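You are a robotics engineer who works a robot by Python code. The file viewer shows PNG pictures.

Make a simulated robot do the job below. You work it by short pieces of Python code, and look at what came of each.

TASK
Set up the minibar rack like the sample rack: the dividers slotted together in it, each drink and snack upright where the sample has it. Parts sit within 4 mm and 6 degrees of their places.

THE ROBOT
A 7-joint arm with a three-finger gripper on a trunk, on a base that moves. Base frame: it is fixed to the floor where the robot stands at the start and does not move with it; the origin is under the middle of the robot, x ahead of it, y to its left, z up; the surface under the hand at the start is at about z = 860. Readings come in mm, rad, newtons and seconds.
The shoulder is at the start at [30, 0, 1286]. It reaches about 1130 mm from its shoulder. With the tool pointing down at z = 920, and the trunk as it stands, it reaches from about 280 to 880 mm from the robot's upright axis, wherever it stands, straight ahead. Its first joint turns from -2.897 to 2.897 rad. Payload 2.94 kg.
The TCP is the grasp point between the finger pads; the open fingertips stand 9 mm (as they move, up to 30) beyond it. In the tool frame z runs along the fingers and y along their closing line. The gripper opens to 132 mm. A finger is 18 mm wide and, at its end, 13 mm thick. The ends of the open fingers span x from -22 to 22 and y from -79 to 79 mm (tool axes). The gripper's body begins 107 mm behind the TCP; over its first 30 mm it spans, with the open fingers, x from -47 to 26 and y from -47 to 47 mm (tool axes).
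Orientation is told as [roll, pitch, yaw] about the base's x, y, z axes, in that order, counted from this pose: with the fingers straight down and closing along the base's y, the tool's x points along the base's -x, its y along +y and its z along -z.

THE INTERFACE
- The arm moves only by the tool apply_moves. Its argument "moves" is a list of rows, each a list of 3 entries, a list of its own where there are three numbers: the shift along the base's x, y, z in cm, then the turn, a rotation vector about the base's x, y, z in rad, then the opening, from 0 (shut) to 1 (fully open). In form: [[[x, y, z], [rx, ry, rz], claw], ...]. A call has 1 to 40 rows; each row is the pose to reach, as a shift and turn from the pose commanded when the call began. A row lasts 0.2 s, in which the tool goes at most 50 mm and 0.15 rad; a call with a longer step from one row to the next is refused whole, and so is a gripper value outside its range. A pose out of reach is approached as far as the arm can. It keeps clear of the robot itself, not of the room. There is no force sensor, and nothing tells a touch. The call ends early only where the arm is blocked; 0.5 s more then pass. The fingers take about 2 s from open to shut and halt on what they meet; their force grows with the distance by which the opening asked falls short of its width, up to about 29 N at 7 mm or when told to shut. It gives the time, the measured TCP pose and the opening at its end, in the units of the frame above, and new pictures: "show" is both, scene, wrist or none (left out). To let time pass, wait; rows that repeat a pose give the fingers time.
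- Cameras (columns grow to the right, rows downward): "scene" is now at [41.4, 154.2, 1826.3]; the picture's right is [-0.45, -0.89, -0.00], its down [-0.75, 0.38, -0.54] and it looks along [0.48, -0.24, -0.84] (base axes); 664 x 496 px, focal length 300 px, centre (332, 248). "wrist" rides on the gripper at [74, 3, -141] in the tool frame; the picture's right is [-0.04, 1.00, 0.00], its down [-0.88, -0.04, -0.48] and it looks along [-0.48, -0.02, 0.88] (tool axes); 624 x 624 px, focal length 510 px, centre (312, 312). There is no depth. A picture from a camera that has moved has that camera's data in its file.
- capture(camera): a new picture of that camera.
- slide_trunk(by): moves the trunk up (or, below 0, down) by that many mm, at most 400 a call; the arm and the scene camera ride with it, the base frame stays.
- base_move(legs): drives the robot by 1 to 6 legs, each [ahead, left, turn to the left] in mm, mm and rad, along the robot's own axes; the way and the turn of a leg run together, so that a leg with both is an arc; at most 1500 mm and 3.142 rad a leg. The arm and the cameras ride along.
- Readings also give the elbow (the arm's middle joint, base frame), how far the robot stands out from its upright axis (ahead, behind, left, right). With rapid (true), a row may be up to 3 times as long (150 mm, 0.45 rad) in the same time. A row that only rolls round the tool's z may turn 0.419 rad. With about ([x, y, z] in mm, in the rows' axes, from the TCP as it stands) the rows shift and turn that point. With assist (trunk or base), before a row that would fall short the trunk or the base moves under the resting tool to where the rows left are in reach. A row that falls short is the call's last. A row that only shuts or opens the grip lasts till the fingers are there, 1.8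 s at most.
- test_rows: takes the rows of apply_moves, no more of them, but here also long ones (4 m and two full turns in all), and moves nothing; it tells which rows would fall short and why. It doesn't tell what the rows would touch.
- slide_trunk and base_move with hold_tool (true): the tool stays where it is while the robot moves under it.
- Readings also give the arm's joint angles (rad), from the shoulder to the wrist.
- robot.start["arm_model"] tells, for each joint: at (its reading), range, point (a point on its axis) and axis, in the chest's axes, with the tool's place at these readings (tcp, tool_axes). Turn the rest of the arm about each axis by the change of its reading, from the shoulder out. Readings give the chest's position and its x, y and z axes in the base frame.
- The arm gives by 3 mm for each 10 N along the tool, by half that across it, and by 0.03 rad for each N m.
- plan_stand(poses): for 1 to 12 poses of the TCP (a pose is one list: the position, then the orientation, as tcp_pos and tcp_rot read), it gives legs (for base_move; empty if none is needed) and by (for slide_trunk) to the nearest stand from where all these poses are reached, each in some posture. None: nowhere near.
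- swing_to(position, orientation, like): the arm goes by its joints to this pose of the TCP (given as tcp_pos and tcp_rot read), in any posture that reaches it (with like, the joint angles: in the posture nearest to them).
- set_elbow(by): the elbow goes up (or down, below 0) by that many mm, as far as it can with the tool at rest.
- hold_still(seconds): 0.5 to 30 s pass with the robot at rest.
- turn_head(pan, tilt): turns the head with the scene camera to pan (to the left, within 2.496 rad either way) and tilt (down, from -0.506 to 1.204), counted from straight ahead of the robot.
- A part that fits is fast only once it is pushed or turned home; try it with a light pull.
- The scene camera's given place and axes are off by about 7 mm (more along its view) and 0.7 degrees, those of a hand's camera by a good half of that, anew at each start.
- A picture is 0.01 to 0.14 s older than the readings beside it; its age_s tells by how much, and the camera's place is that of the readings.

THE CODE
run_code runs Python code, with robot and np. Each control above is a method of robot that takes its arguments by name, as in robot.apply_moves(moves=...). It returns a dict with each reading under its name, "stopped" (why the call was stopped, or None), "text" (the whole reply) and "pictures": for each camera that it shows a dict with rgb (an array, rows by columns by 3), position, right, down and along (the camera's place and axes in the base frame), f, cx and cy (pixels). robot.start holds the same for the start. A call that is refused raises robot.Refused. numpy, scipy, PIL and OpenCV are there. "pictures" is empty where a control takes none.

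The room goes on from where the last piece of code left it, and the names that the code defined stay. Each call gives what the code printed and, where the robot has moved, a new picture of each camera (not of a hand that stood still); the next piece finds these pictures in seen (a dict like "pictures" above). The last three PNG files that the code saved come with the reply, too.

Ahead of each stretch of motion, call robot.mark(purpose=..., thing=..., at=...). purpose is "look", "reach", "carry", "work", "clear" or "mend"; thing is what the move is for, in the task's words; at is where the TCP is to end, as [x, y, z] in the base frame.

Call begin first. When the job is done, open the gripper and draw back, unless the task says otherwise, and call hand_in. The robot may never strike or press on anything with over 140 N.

Request:
begin()

```text
The code runs in /workdir/runs/start0.
time_s: 0.0
tcp_pos: [353.6, -351.3, 1160.2]
tcp_rot: [0.001, 0.002, 0.001]
finger_gap: 132.1
joint angles: [0.827, 0.099, 0.332, 1.927, 0.002, 0.782, -0.827]
elbow: [133.4, -114.8, 1693.4]
trunk travel left (down, up): [-350.0, 190.0]
robot x, y, heading: [-1.8, -0.5, -0.0]
stands out: [421.0, 270.0, 270.0, 439.0]
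chest position: [4.5, -2.9, 1285.6]
chest axes: [[1.0, 0.0, -0.0028], [0.0, 1.0, 0.0015], [0.0028, -0.0015, 1.0]]
head pan, tilt: [-0.463, 0.998]
at 0 s; pictures: scene, wrist
```

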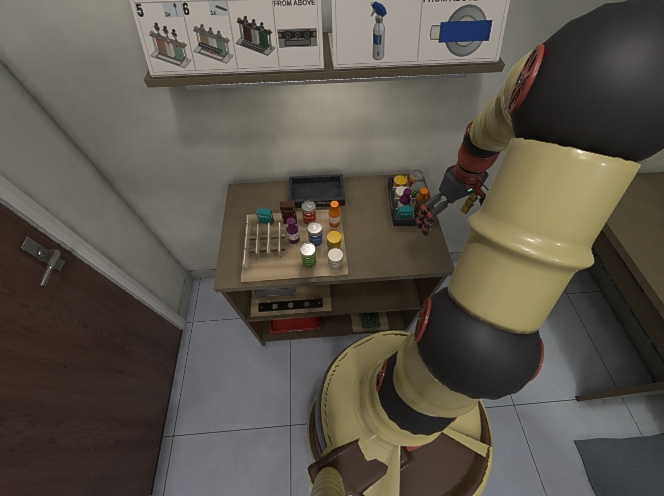

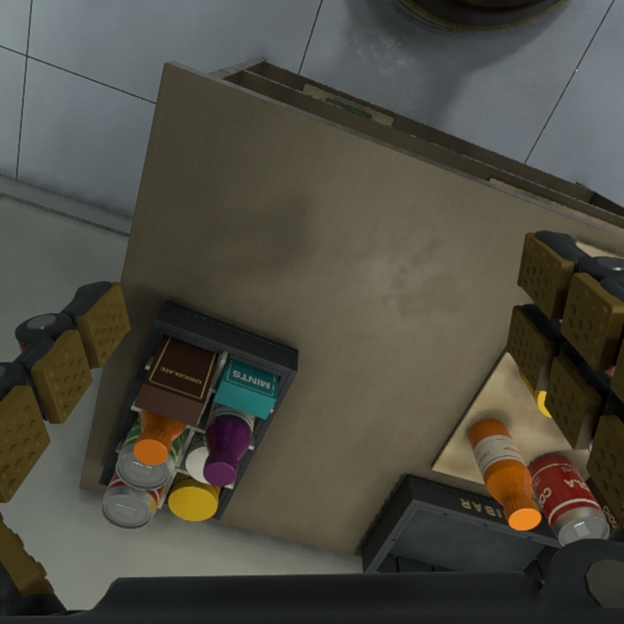

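```python
from PIL import Image
import json
s=robot.start
print(s.keys())
print(s['text'])
print(s['arm_model'])
for k,p in s['pictures'].items():
    print(k,{a:b for a,b in p.items() if a!='rgb'})
def crop(p,box,sc,name):
    im=Image.fromarray(p['rgb'] if isinstance(p,dict) else p).crop(box)
    im=im.resize((int(im.width*sc),int(im.height*sc)),Image.BICUBIC); im.save(name)
crop(s['pictures']['scene'],(215,160,455,300),6,'a.png')
crop(s['pictures']['wrist'],(80,280,320,540),4,'b.png')
crop(s['pictures']['scene'],(130,0,520,100),4,'c.png')
```

```text
dict_keys(['stopped', 'text', 'time_s', 'tcp_pos', 'tcp_rot', 'finger_gap', 'joint angles', 'elbow', 'trunk travel left (down, up)', 'robot x, y, heading', 'stands out', 'chest position', 'chest axes', 'head pan, tilt', 'pictures', 'arm_model'])
time_s: 0.0
tcp_pos: [353.6, -351.3, 1160.2]
tcp_rot: [0.001, 0.002, 0.001]
finger_gap: 132.1
joint angles: [0.827, 0.099, 0.332, 1.927, 0.002, 0.782, -0.827]
elbow: [133.4, -114.8, 1693.4]
trunk travel left (down, up): [-350.0, 190.0]
robot x, y, heading: [-1.8, -0.5, -0.0]
stands out: [421.0, 270.0, 270.0, 439.0]
chest position: [4.5, -2.9, 1285.6]
chest axes: [[1.0, 0.0, -0.0028], [0.0, 1.0, 0.0015], [0.0028, -0.0015, 1.0]]
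head pan, tilt: [-0.463, 0.998]
{'at': [0.82711, 0.09913, 0.33214, 1.92702, 0.00122, 0.78173, -0.82798], 'range': [[-2.86234, 2.86234], [-1.46608, 2.05949], [-0.45379, 1.65806], [0.03491, 2.56563], [-2.86234, 2.86234], [-2.00713, 2.00713], [-3.00197, 3.00197]], 'point': [[26.9, 1.6, -176.9], [26.5, 1.9, 1.1], [40.8, -14.0, 223.7], [129.2, -110.3, 409.8], [212.4, -200.7, 345.9], [347.0, -346.8, 147.6], [347.4, -346.9, 77.6]], 'axis': [[0.0028, -0.0015, -1.0], [0.7359, 0.677, 0.001], [0.7359, 0.677, 0.001], [0.7359, 0.677, 0.001], [0.4797, -0.5203, -0.7065], [0.7365, 0.6764, 0.0019], [0.0045, -0.0021, -1.0]], 'slides': [False, False, False, False, False, False, False], 'tcp': [348.2, -347.3, -120.4], 'tool_axes': [[-1.0, -0.0001, -0.0045], [-0.0001, 1.0, -0.0021], [0.0045, -0.0021, -1.0]]}
scene {'position': array([  41.4,  154.2, 1826.3]), 'right': array([-4.465e-01, -8.948e-01, -1.000e-04]), 'down': array([-0.7539,  0.3762, -0.5386]), 'along': array([ 0.482 , -0.2404, -0.8425]), 'f': 300.1, 'cx': 332.0, 'cy': 248.0, 'age_s': 0.034}
wrist {'position': array([ 281.6, -347.6, 1300.8]), 'right': array([4.300e-02, 9.991e-01, 8.000e-04]), 'down': array([ 0.8785, -0.0382,  0.4762]), 'along': array([ 0.4758, -0.0198, -0.8793]), 'f': 510.5, 'cx': 312.0, 'cy': 312.0, 'age_s': 0.039}
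at 0 s; pictures: a.png, b.png, c.png
```

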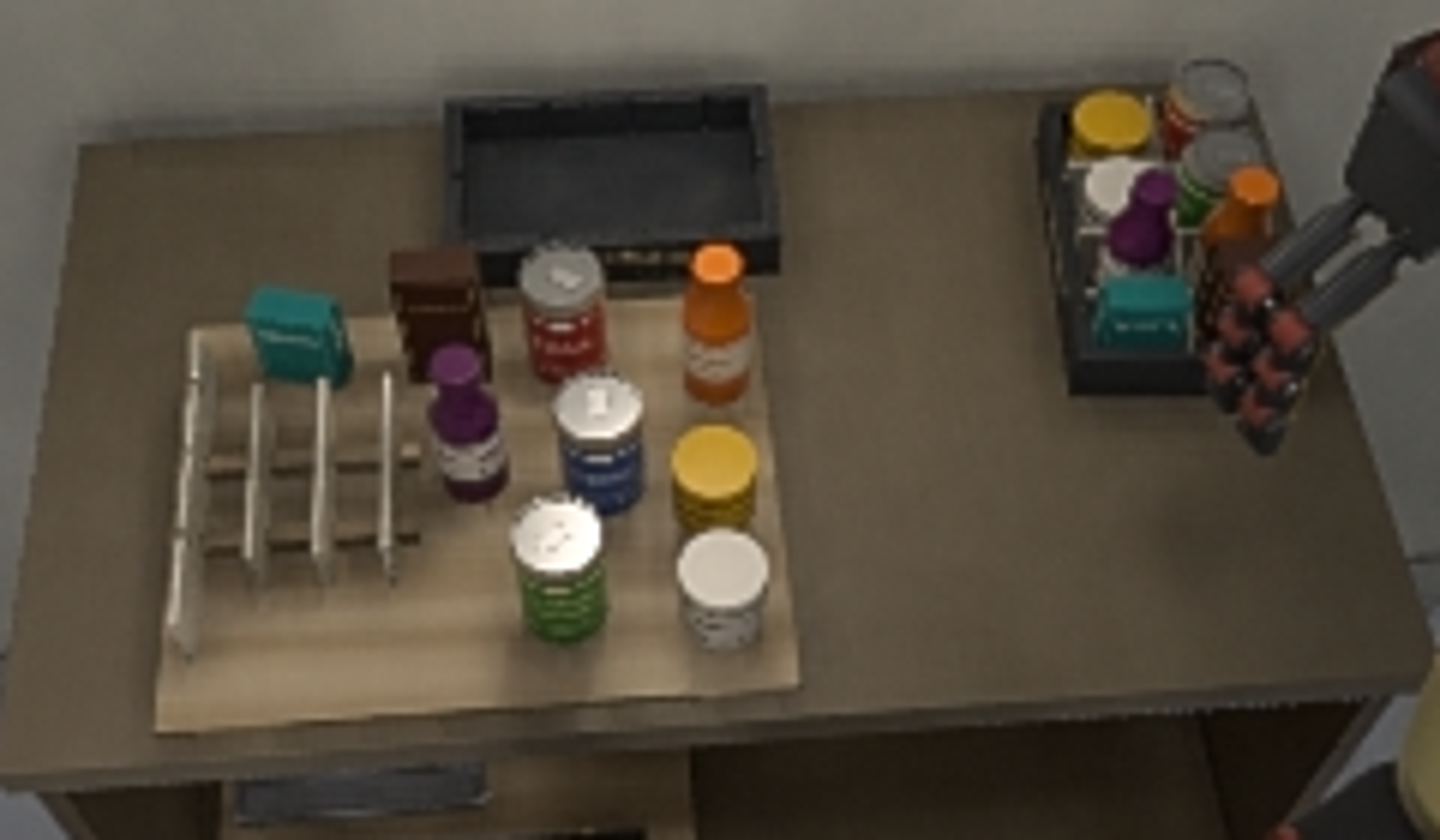

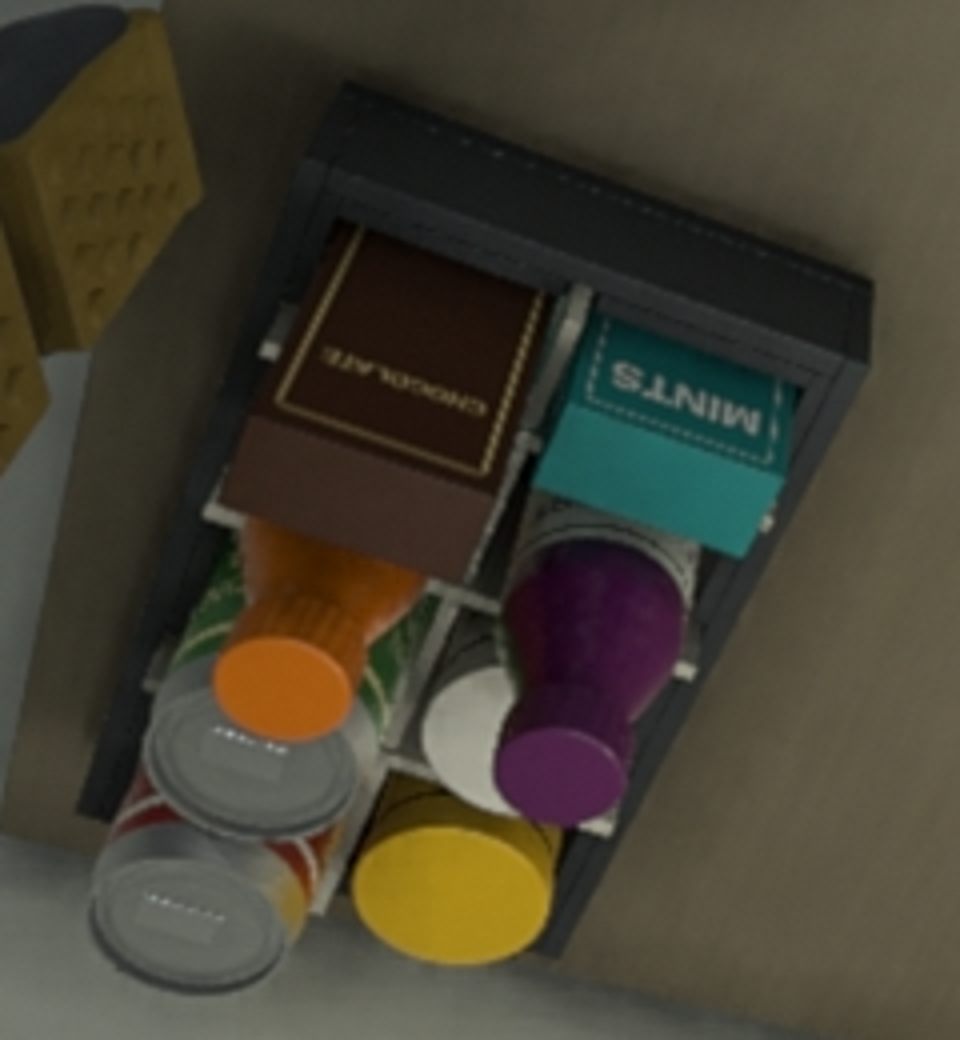

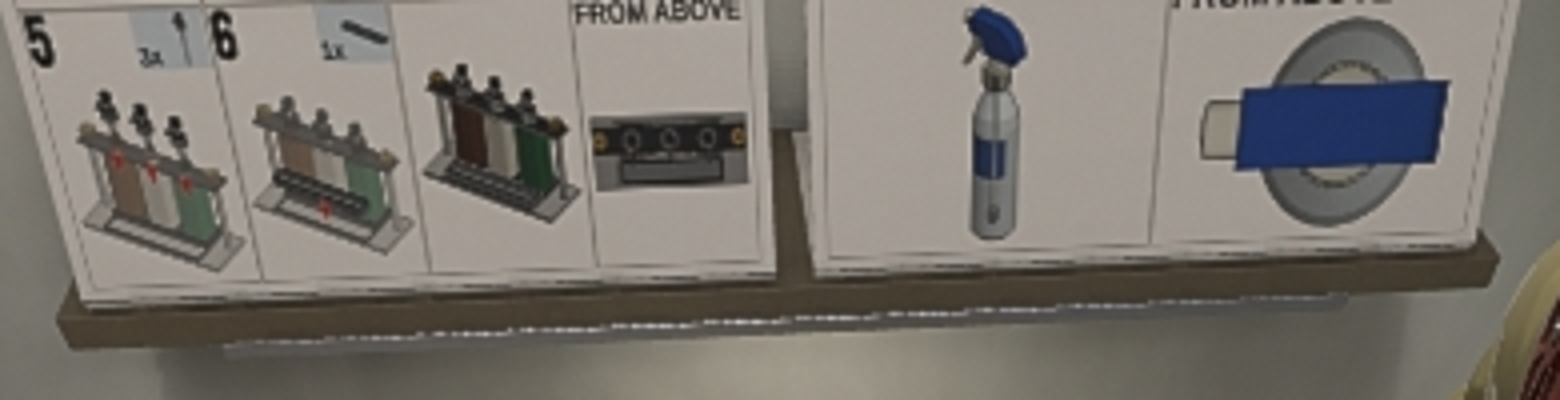

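```python
from scipy.spatial.transform import Rotation as R
import cv2
np.set_printoptions(precision=1,suppress=True,linewidth=160)
def ray(p,u,v):
    d=p['along']+p['right']*(u-p['cx'])/p['f']+p['down']*(v-p['cy'])/p['f']
    return np.array(p['position']),d/np.linalg.norm(d)
def bp(p,u,v,z):
    o,d=ray(p,u,v); return o+d*(z-o[2])/d[2]
def proj(p,X):
    X=np.atleast_2d(np.array(X,float))-p['position']
    z=X@p['along']
    return np.stack([p['cx']+p['f']*(X@p['right'])/z,p['cy']+p['f']*(X@p['down'])/z],-1)
def tri(obs):
    A=np.zeros((3,3));b=np.zeros(3);rs=[]
    for p,u,v in obs:
        o,d=ray(p,u,v);M=np.eye(3)-np.outer(d,d);A+=M;b+=M@o;rs.append((o,M))
    X=np.linalg.solve(A,b)
    return X,[round(float(np.linalg.norm(M@(X-o))),1) for o,M in rs]
S0=s['pictures']['scene'];W0=s['pictures']['wrist']
def sa(u,v): return (215+u/6,160+v/6)
for n,(u,v) in dict(TLb=(80,148),TRb=(1235,88),TLf=(0,775),TRf=(1440,680),trayBL=(190,330),trayFL=(157,730),trayFR=(798,686),rackFRbot=(780,272),sampFLbot=(1070,393)).items():
    print(n,bp(S0,*sa(u,v),860))
print('wrist')
for n,(u,v) in dict(TFR=(167,62),TBR=(81,487),trayBR=(432,467),samp1=(166.5,301),samp2=(298,350),rackFR=(408,474)).items():
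    print(n,bp(W0,u,v,860))
def wb(u,v): return (80+u/4,280+v/4)
print(tri([(S0,*sa(1252,186)),(W0,*wb(284,688))]))
print(tri([(S0,*sa(1155,186)),(W0,*wb(560,775))]))
print(tri([(S0,*sa(1111,117)),(W0,*wb(452,893))]))
print(tri([(S0,*sa(716,264)),(W0,524,519)]))
print(tri([(S0,*sa(562,277)),(W0,583,528)]))
print(tri([(S0,*sa(1070,393)),(W0,298,350)]))
# top-down rectified view
def ortho(p,z,x0,x1,y0,y1,sc,name=None):
    xs=np.arange(x1,x0,-1/sc);ys=np.arange(y1,y0,-1/sc)
    Y,X=np.meshgrid(ys,xs)
    P=np.stack([X,Y,np.full_like(X,z)],-1).reshape(-1,3)
    uv=proj(p,P).reshape(X.shape+(2,)).astype(np.float32)
    im=cv2.remap(p['rgb'],uv[...,0]-.5,uv[...,1]-.5,cv2.INTER_CUBIC)
    if name: Image.fromarray(im).save(name)
    return im
ortho(S0,860,150,1000,-650,450,1.2,'a.png');
```

```text
TLb [1095.9  140.   860. ]
TRb [ 767.3 -657.5  860. ]
TLf [624.2 323.  860. ]
TRf [ 297.5 -471.9  860. ]
trayBL [895.  120.5 860. ]
trayFL [611.4 231.9 860. ]
trayFR [ 467.2 -122.8  860. ]
rackFRbot [ 760.3 -265.5  860. ]
sampFLbot [ 580.2 -389.7  860. ]
wrist
TFR [ 294.8 -460.5  860. ]
TBR [ 747.7 -646.   860. ]
trayBR [ 733.3 -225.5  860. ]
samp1 [ 501.9 -498.1  860. ]
samp2 [ 563.7 -373.7  860. ]
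rackFR [ 743.4 -253.2  860. ]
(array([ 585.1, -498.4,  989.2]), [9.1, 9.1])
(array([ 610.9, -443.6,  990.6]), [9.0, 9.0])
(array([ 724.5, -499.9,  922.5]), [10.7, 10.7])
(array([ 680.3, -174. ,  987.5]), [7.0, 7.0])
(array([736.6, -94.8, 956.2]), [8.1, 8.1])
(array([ 558.9, -373.8,  882.1]), [7.9, 7.9])
at 0 s; pictures: a.png
```

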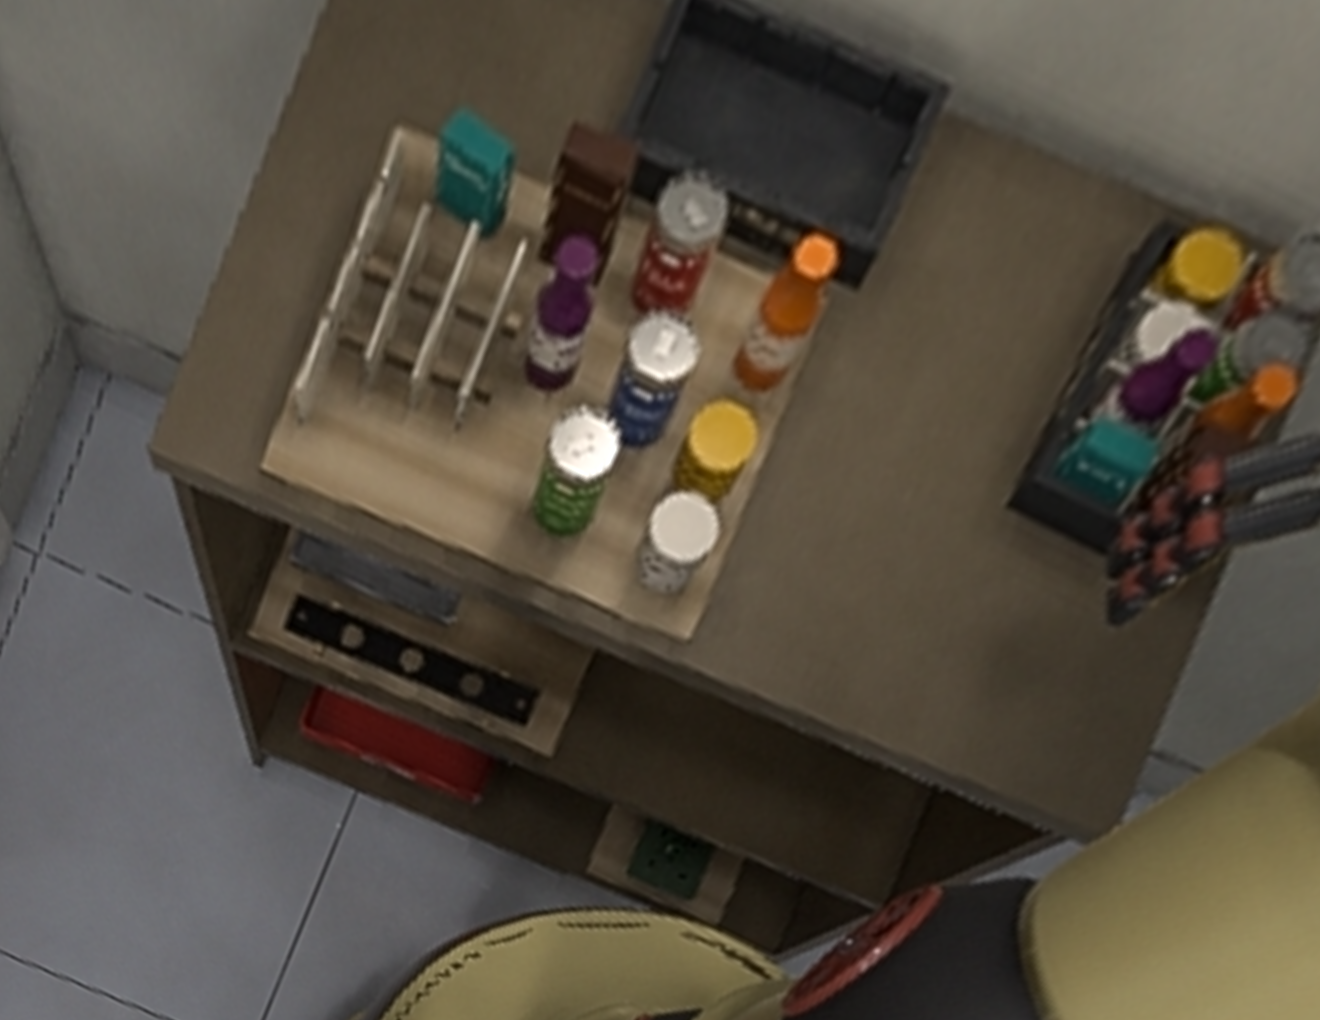

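```python
TH=np.radians(-22.3)
EA=np.array([np.cos(TH),np.sin(TH),0]);EB=np.array([-np.sin(TH),np.cos(TH),0]);EZ=np.array([0,0,1.])
MT=np.stack([EA,EB,EZ],1)
def T(X): return np.array(X,float)@MT      # base -> table axes
def B(X): return np.array(X,float)@MT.T    # table axes -> base
print('wall foot',T(bp(S0,200,279,0)),T(bp(S0,210,278,0)))
print('table foot',T(bp(S0,263,346,0)),T(bp(W0,265,62,0)))
print('table front',T(bp(S0,216,288,860)),T(bp(S0,453,272,860)),T(bp(W0,167,62,860)),T(bp(W0,620,227,860)))
print('table back',T(bp(S0,229,184,860)),T(bp(W0,81,487,860)),T(bp(W0,355,557,860)))
def bpa(p,u,v,a):
    o,d=ray(p,u,v);o=T(o);d=T(d);return o+d*(a-o[0])/d[0]
for a in (850,880,900,930,960,980): print(a,bpa(S0,145,80,a),bpa(S0,147,87,a),bpa(S0,504,64,a),bpa(S0,327,32,a))
crop(S0,(375,165,445,235),14,'a.png')
crop(S0,(280,165,355,215),14,'b.png')
crop(W0,(340,440,624,600),4,'c.png')
P=[[list(B([900,240,960])),[0,0,TH]],[list(B([900,80,1100])),[0,0,TH]],[list(B([510,100,900])),[0,0,TH]],[list(B([640,430,900])),[0,0,TH]]]
try:
    print(robot.plan_stand(poses=[[float(x) for x in p[0]+p[1]] for p in P])['text'])
except Exception as e:
    print(e); print(robot.plan_stand(poses=[[[float(x) for x in p[0]],[float(x) for x in p[1]]] for p in P])['text'])
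```

```text
wall foot [961.4 983.1   0. ] [964.1 916.6   0. ]
table foot [481.4 535.    0. ] [ 478.8 -297.     0. ]
table front [459.2 532.8 860. ] [ 460.2 -318.1  860. ] [ 447.5 -314.1  860. ] [440.9  98.2 860. ]
table back [964.7 542.9 860. ] [ 936.9 -314.   860. ] [945.3  45.7 860. ]
850 [ 850.   610.4 1379.5] [ 850.   614.8 1360.2] [ 850.  -400.8 1385. ] [ 850.   107.  1480.1]
880 [ 880.  626. 1364.] [ 880.   630.6 1344.1] [ 880.  -420.1 1369.8] [ 880.   105.2 1468.1]
900 [ 900.   636.4 1353.8] [ 900.   641.1 1333.4] [ 900.  -432.9 1359.6] [ 900.   104.  1460.2]
930 [ 930.   652.  1338.4] [ 930.   656.8 1317.3] [ 930.  -452.2 1344.4] [ 930.   102.3 1448.2]
960 [ 960.   667.6 1323. ] [ 960.   672.5 1301.3] [ 960.  -471.5 1329.2] [ 960.   100.5 1436.3]
980 [ 980.   678.  1312.7] [ 980.   683.  1290.5] [ 980.  -484.3 1319. ] [ 980.    99.3 1428.4]
legs: [[150.0, -75.0, 0.0]]
by: 0.0
at 0 s; pictures: scene, wrist, a.png, b.png, c.png
```

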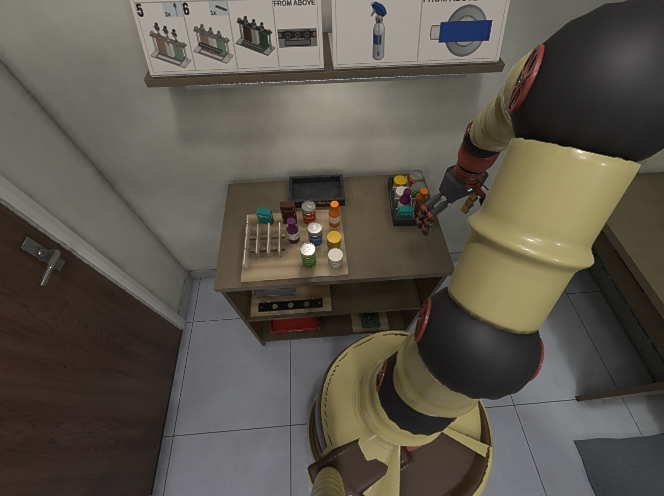

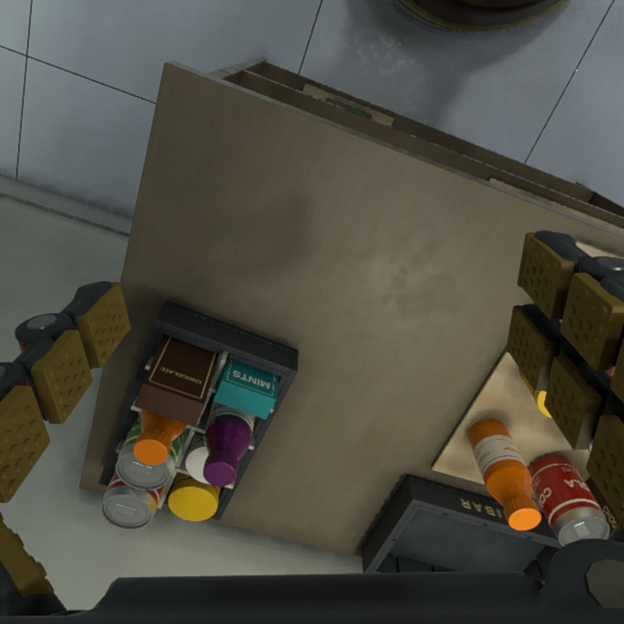

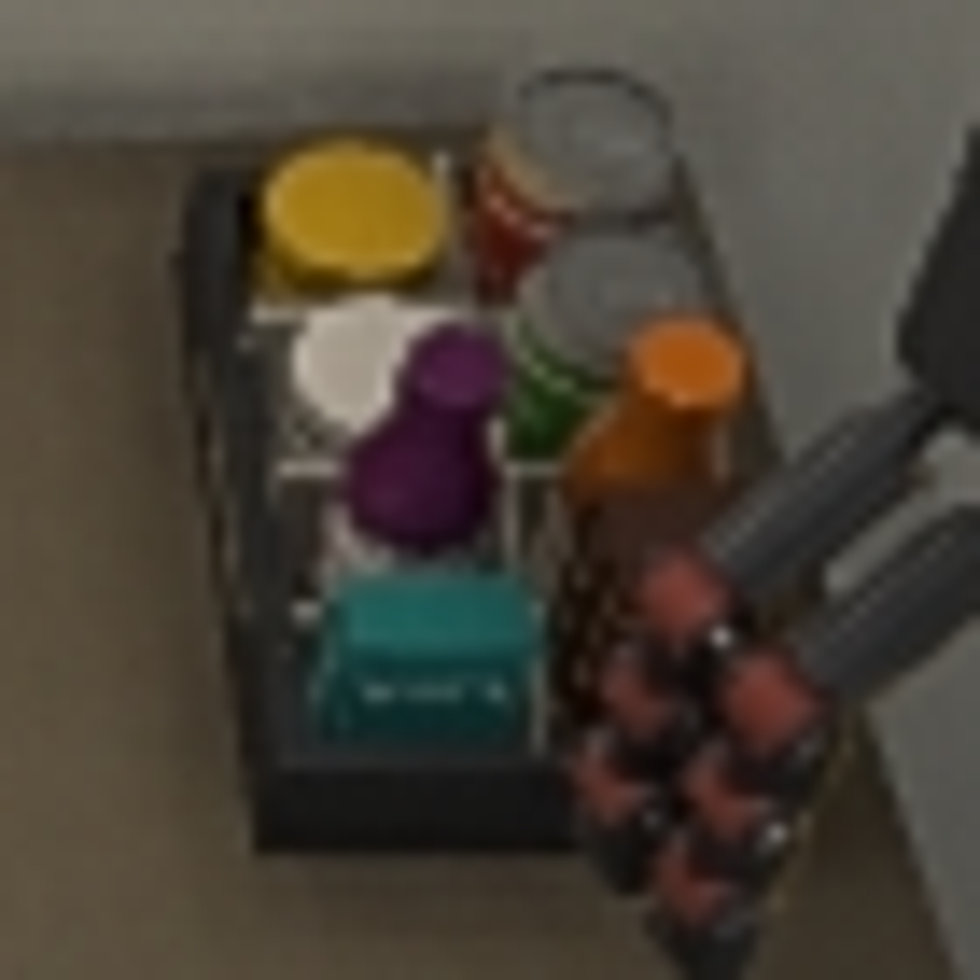

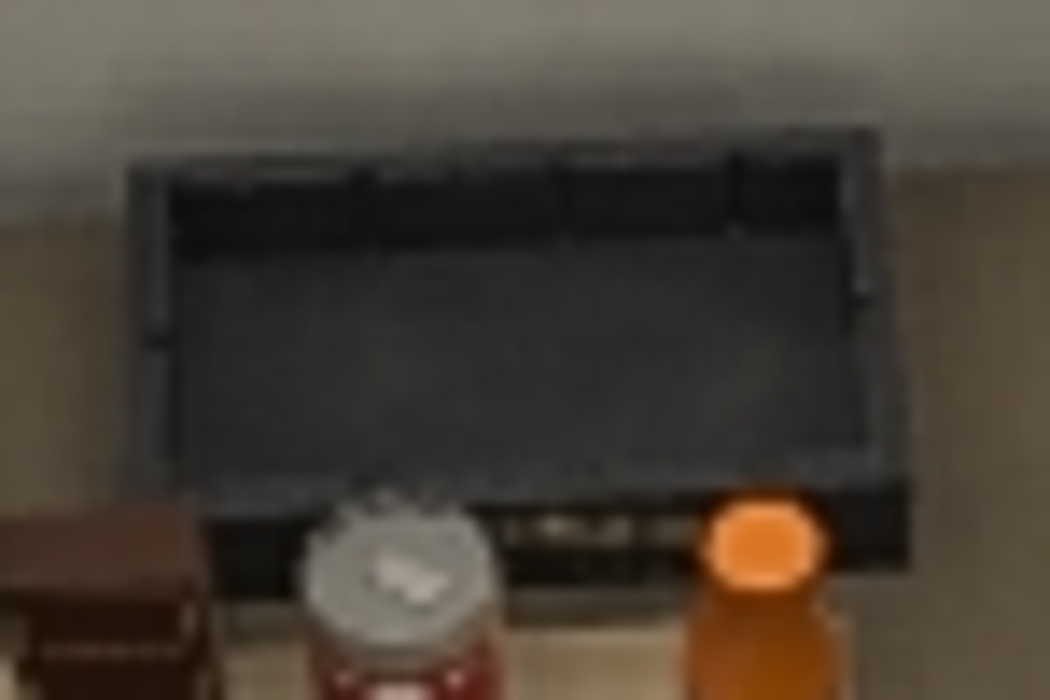

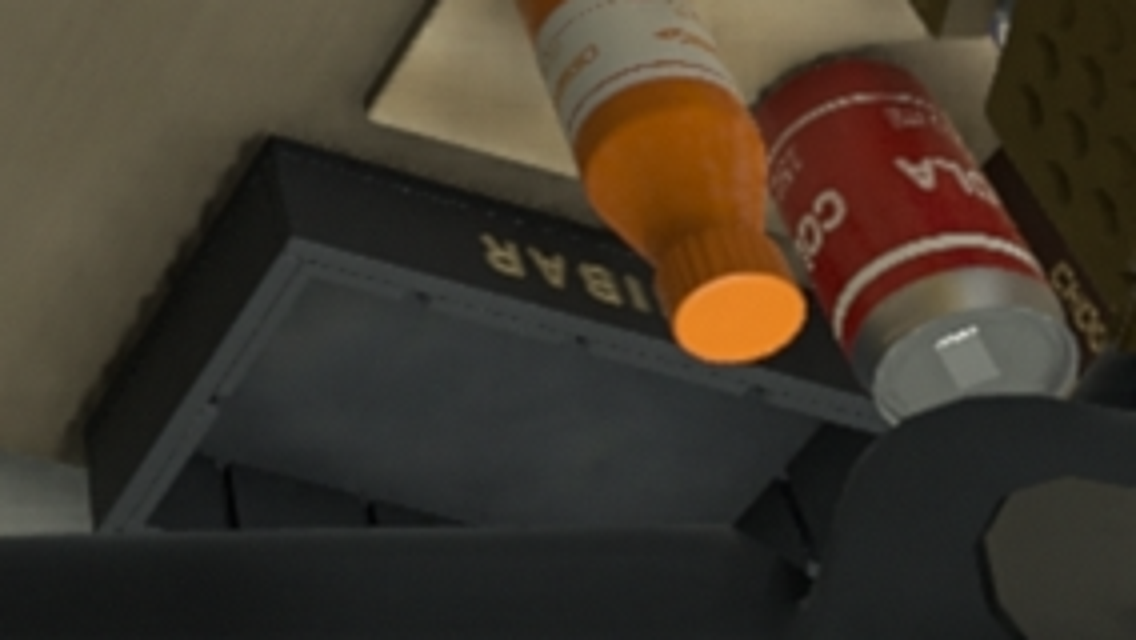

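```python
LOG=[]   # every wrist picture with its readings
def st(r):
    print('tcp(T)',T(r['tcp_pos']),'rot',np.round(np.degrees(r['tcp_rot']),2).tolist(),'gap',r['finger_gap'],'stopped',r['stopped'])
    print('q',r['joint angles'],'elbow(T)',T(r['elbow']),'chest',r['chest position'],'base',r['robot x, y, heading'])
def snap(name):
    r=robot.capture(camera='wrist'); p=r['pictures']['wrist']; p=dict(p); p['name']=name
    for k in ('tcp_pos','tcp_rot','finger_gap'):
        if k in r: p[k]=r[k]
    LOG.append(p); return p
w=snap('start'); print({k:v for k,v in w.items() if k!='rgb'})
d=B([115,130,0])
robot.mark(purpose='reach',thing='dividers and minibar rack',at=[float(x) for x in np.array(s['tcp_pos'])+d])
r=robot.base_move(legs=[[float(d[0]),float(d[1]),0.0]])
st(r); print(r['text'])
S1=r['pictures']['scene']; W1=snap('base')
```

```text
{'position': array([ 281.6, -347.6, 1300.8]), 'right': array([0., 1., 0.]), 'down': array([ 0.9, -0. ,  0.5]), 'along': array([ 0.5, -0. , -0.9]), 'f': 510.5, 'cx': 312.0, 'cy': 312.0, 'age_s': 0.039, 'name': 'start'}
tcp(T) [ 575.5  -57.4 1161.2] rot [0.17, 0.17, 0.46] gap 132.1 stopped None
q [0.826, 0.101, 0.332, 1.925, 0.0, 0.784, -0.827] elbow(T) [ 279.5   76.2 1696.3] chest [157.7, 73.8, 1285.8] base [153.2, 80.7, -0.001]
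time_s: 2.3
tcp_pos: [510.7, -271.5, 1161.2]
tcp_rot: [0.003, 0.003, 0.008]
finger_gap: 132.1
joint angles: [0.826, 0.101, 0.332, 1.925, 0.0, 0.784, -0.827]
elbow: [287.5, -35.6, 1696.3]
trunk travel left (down, up): [-350.0, 190.0]
robot x, y, heading: [153.2, 80.7, -0.001]
stands out: [422.0, 296.0, 271.0, 439.0]
chest position: [157.7, 73.8, 1285.8]
chest axes: [[1.0, 0.0058, -0.0033], [-0.0058, 1.0, 0.0013], [0.0033, -0.0012, 1.0]]
head pan, tilt: [-0.463, 0.998]
at 2 s; pictures: scene, wrist
```

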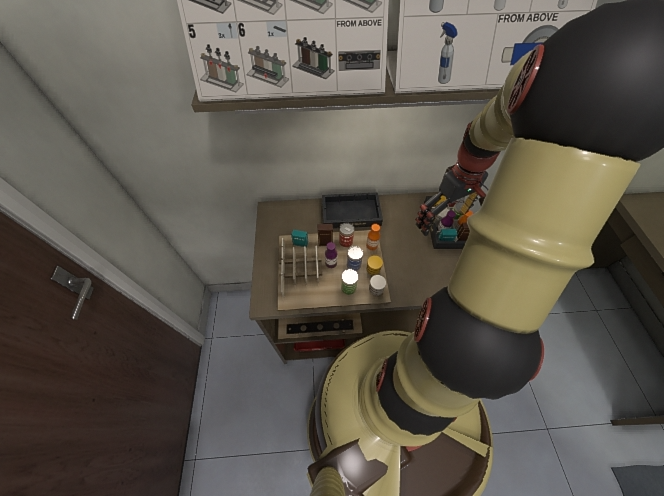

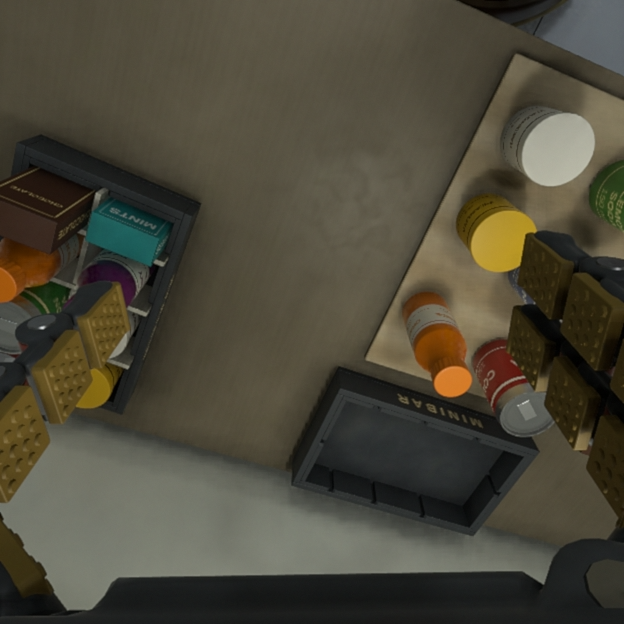

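```python
np.set_printoptions(precision=3,suppress=True,linewidth=160)
def grid(p,box,sc,name=None,step=10,gamma=1.0,pts=None,lines=None):
    from PIL import ImageDraw
    a=p['rgb'] if isinstance(p,dict) else p
    if gamma!=1: a=(255*(a/255.)**gamma).astype(np.uint8)
    im=Image.fromarray(a).crop(box); im=im.resize((int(im.width*sc),int(im.height*sc)),Image.BICUBIC)
    dr=ImageDraw.Draw(im)
    if step:
        for u in range((box[0]//step+1)*step,box[2],step):
            x=(u-box[0])*sc; dr.line([x,0,x,8],fill=(255,255,0)); dr.text((x-8,9),str(u),fill=(255,255,0))
        for v in range((box[1]//step+1)*step,box[3],step):
            y=(v-box[1])*sc; dr.line([0,y,8,y],fill=(255,255,0)); dr.text((10,y-5),str(v),fill=(255,255,0))
    if pts is not None:
        for u,v in pts:
            x=(u-box[0])*sc;y=(v-box[1])*sc; dr.ellipse([x-2,y-2,x+2,y+2],fill=(255,0,255))
    if lines is not None:
        for L in lines:
            dr.line([((u-box[0])*sc,(v-box[1])*sc) for u,v in L],fill=(0,255,0),width=1)
    if name: im.save(name)
    return im
def side(ims,name):
    W=sum(i.width for i in ims);H=max(i.height for i in ims);o=Image.new('RGB',(W,H));x=0
    for i in ims:o.paste(i,(x,0));x+=i.width
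    o.save(name)
side([grid(S0,(135,55,205,105),10),grid(S1,(180,80,250,130),10)],'a.png')
grid(W1,(280,350,550,545),5,'b.png',gamma=0.6)
grid(W1,(0,125,215,425),4,'c.png',gamma=0.7)
for p in (S0,S1,W0,W1): print(p['position'],p['right'],p['along'])
```

```text
[  41.4  154.2 1826.3] [-0.447 -0.895 -0.   ] [ 0.482 -0.24  -0.843]
[ 195.5  231.3 1826.3] [-0.441 -0.897  0.   ] [ 0.483 -0.238 -0.843]
[ 281.6 -347.6 1300.8] [0.043 0.999 0.001] [ 0.476 -0.02  -0.879]
[ 438.3 -268.9 1301.3] [0.037 0.999 0.002] [ 0.472 -0.016 -0.881]
at 2 s; pictures: a.png, b.png, c.png
```

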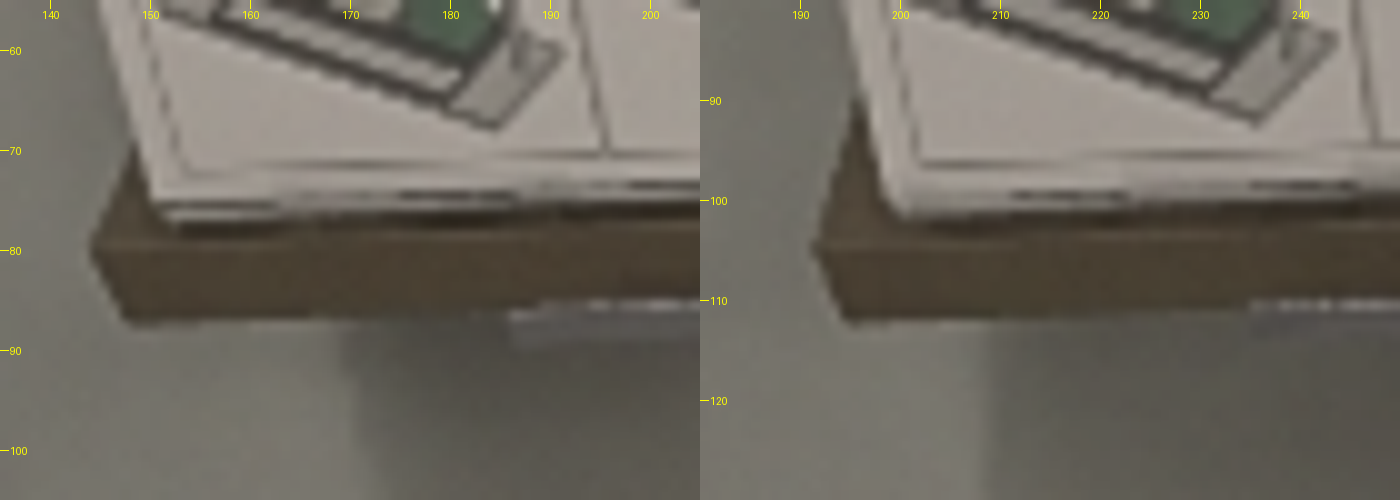

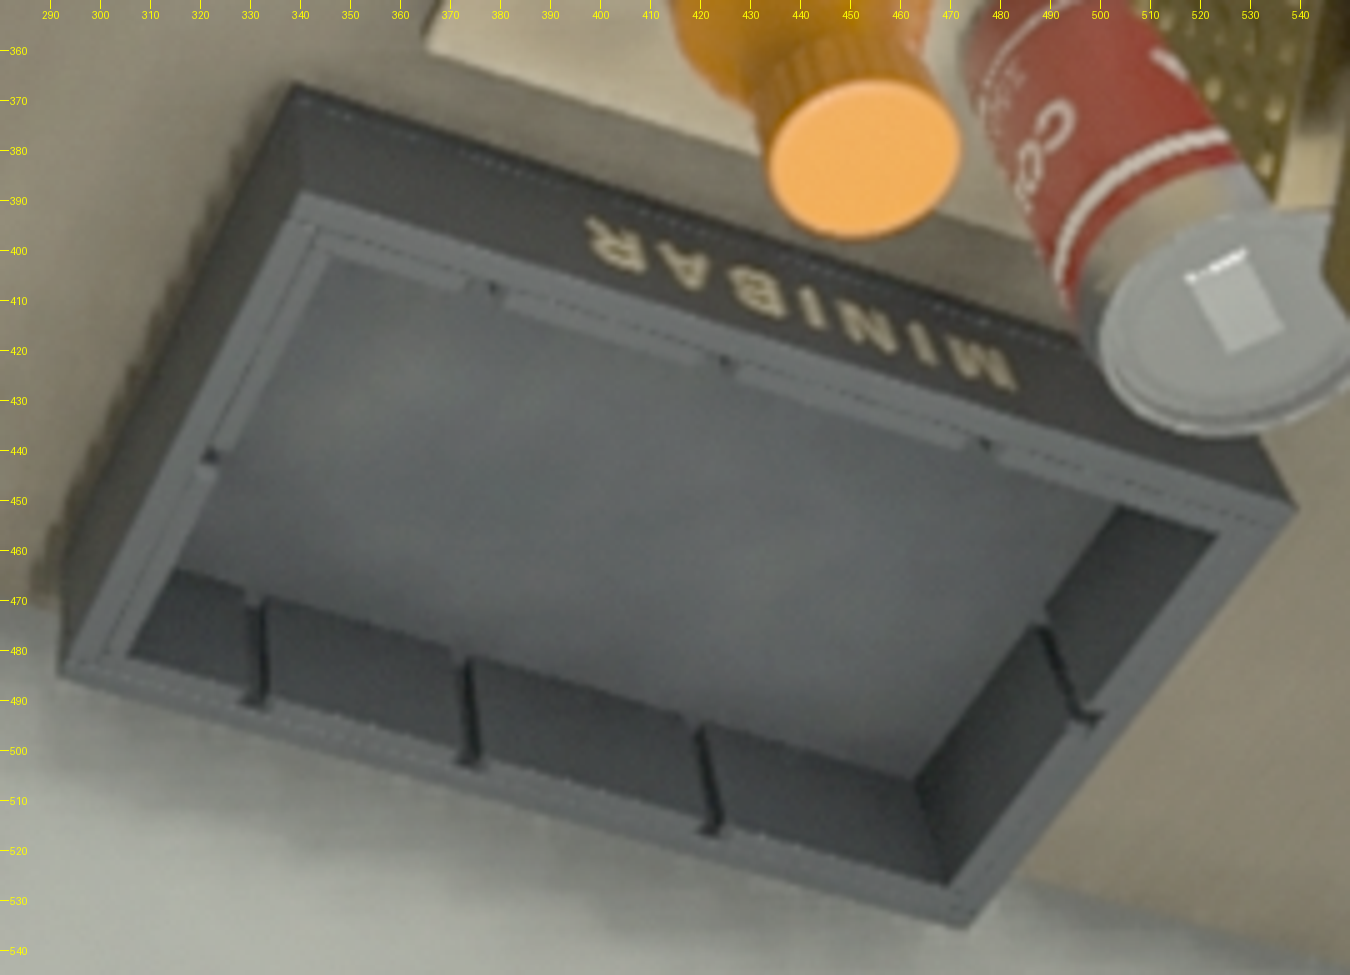

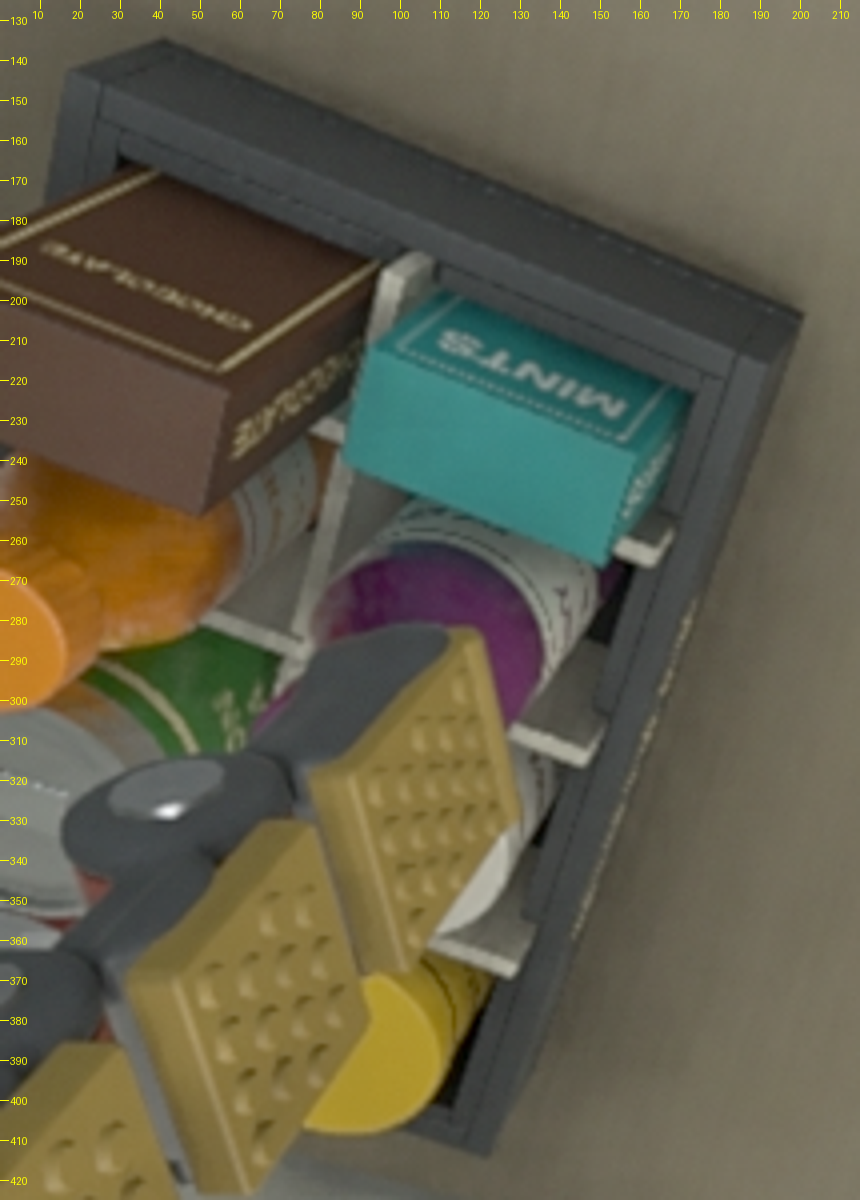

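```python
def tt(obs):
    X,e=tri(obs); return np.round(T(X),1),e
print('shelf top corner',tt([(S0,144,80),(S1,191.2,104.7)]))
print('shelf bot corner',tt([(S0,147.5,87.5),(S1,194.5,112.5)]))
print('led',tt([(S0,186,89.5),(S1,235,114.3)]))
print('shelf back',tt([(S0,327,32),(S1,391,50)]))
print('table BL',tt([(S0,228.3,184.6),(S1,257.8,202)]),'FL',tt([(S0,215,289),(S1,249.3,317)]))
def wc(u,v): return (340+u/4,440+v/4)
print('rack FR top',tt([(W0,*wc(292,237)),(W1,340.3,388.3)]))
print('rack FR bot',tt([(W0,*wc(272,136)),(W1,338.8,366.8)]))
print('tray BR',tt([(W0,*wc(369,120)),(W1,365.2,360.2)]))
print('orange',tt([(W0,*wc(739,318)),(W1,452.7,381.8)]))
print('cola',tt([(W0,*wc(975,372)),(W1,526.6,413.5)]))
print('samp FL top',tt([(W0,*wb(868,365)),(W1,191,218)]),'bot',tt([(W0,*wb(873,283)),(W1,200.8,203.5)]))
print('samp FR top',tt([(W0,*wb(303,157)),(W1,17,143)]),'bot',tt([(W0,*wb(345,83)),(W1,41,134.6)]))
print('samp BL top',tt([(W0,*wb(555,958)),(W1,122,414)]))
print('mints',tt([(W0,*wb(742,556)),(W1,150,266.5)]),tt([(W0,*wb(534,484)),(W1,85.5,241.5)]),tt([(W0,*wb(783,477)),(W1,158,238.5)]))
print('choc',tt([(W0,*wb(459,582)),(W1,50.5,254)]),tt([(W0,*wb(493,497)),(W1,56.5,223)]))
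print('div',tt([(W0,*wb(606,830)),(W1,128,367.5)]),tt([(W0,*wb(691,674)),(W1,146,315)]),tt([(W0,*wb(584,292)),(W1,101,192)]))
for z in (895,900):
  for n,(u,v) in dict(FR=(340.3,388.3),FL=(539.5,451.5),BL=(473.5,535.5),BR=(291.5,485.5),gR=(322,441.3),gL=(498,493.5),g1=(378.5,407.8),g2=(425,422.5),g3=(477,438.6)).items():
    print(z,n,np.round(T(bp(W1,u,v,z)),1))
```

```text
shelf top corner (array([ 749.6,  561.1, 1430.5]), [0.6, 0.6])
shelf bot corner (array([ 740.7,  557.4, 1416.9]), [0.6, 0.6])
led (array([ 745.1,  469.6, 1405.7]), [0.6, 0.6])
shelf back (array([ 811.3,  108.6, 1498.5]), [2.9, 2.9])
table BL (array([950.6, 541.1, 870.8]), [0.3, 0.3]) FL (array([461.9, 542.4, 845.2]), [1.3, 1.3])
rack FR top (array([780.4,  46.6, 899.7]), [1.6, 1.6])
rack FR bot (array([780.4,  47.1, 862.4]), [1.4, 1.4])
tray BR (array([760.2,  67.6, 867.9]), [1.4, 1.4])
orange (array([687. ,  96.6, 985.6]), [1.3, 1.3])
cola (array([708. , 185.5, 961. ]), [0.3, 0.3])
samp FL top (array([ 664.9, -130.7,  894.1]), [0.9, 0.9]) bot (array([ 662.8, -130.3,  859.7]), [1.7, 1.7])
samp FR top (array([ 652.6, -270.2,  895.6]), [1.4, 1.4]) bot (array([ 652.4, -269.6,  858.3]), [1.9, 1.9])
samp BL top (array([ 890.2, -147.8,  894.9]), [2.2, 2.2])
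mints (array([ 701.4, -147.8,  929.6]), [1.4, 1.4]) (array([ 698.1, -198.8,  928.9]), [1.3, 1.3]) (array([ 675.3, -146.3,  931.2]), [1.2, 1.2])
choc (array([ 696.4, -208.6,  967.6]), [1.5, 1.5]) (array([ 671.9, -207.3,  967.7]), [1.5, 1.5])
div (array([ 820.1, -150.1,  909. ]), [2.0, 2.0]) (array([ 757.8, -145.1,  910.9]), [1.7, 1.7]) (array([ 665.9, -201.6,  898.5]), [0.2, 0.2])
895 FR [782.1  49.  895. ]
895 FL [786.5 277.8 895. ]
895 BL [927.6 276.1 895. ]
895 BR [923.7  47.3 895. ]
895 gR [852.2  56.2 895. ]
895 gL [856.5 268.1 895. ]
895 g1 [791.4  93.9 895. ]
895 g2 [792.5 146.3 895. ]
895 g3 [793.4 206.8 895. ]
900 FR [778.7  47.3 900. ]
900 FL [783.1 273.4 900. ]
900 BL [922.4 271.7 900. ]
900 BR [918.6  45.7 900. ]
900 gR [848.   54.5 900. ]
900 gL [852.2 263.8 900. ]
900 g1 [787.9  91.8 900. ]
900 g2 [789.  143.4 900. ]
900 g3 [789.8 203.2 900. ]
at 2 s; pictures: none, as the robot has not moved
```

```python
robot.mark(purpose='reach',thing='dividers and minibar rack',at=[float(x) for x in r['tcp_pos']])
r=robot.slide_trunk(by=-280,hold_tool=True)
st(r); print(r['text'])
W2=snap('trunk'); S2=robot.capture(camera='scene')['pictures']['scene']
grid(S2,(235,95,435,275),6,'a.png')
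```

```text
tcp(T) [ 575.124  -58.004 1162.4  ] rot [0.06, 0.06, 0.34] gap 132.1 stopped None
q [0.827, -0.019, 0.126, 1.609, 0.002, 1.428, -0.827] elbow(T) [ 196.483  116.251 1449.2  ] chest [155.7, 74.3, 1008.1] base [153.0, 80.6, -0.001]
time_s: 7.3
tcp_pos: [510.1, -271.9, 1162.4]
tcp_rot: [0.001, 0.001, 0.006]
finger_gap: 132.1
joint angles: [0.827, -0.019, 0.126, 1.609, 0.002, 1.428, -0.827]
elbow: [225.9, 33.0, 1449.2]
trunk travel left (down, up): [-70.0, 470.0]
robot x, y, heading: [153.0, 80.6, -0.001]
stands out: [411.0, 296.0, 271.0, 439.0]
chest position: [155.7, 74.3, 1008.1]
chest axes: [[1.0, 0.0057, -0.0024], [-0.0057, 1.0, 0.0011], [0.0024, -0.0011, 1.0]]
head pan, tilt: [-0.463, 0.998]
at 7 s; pictures: scene, wrist, a.png
```

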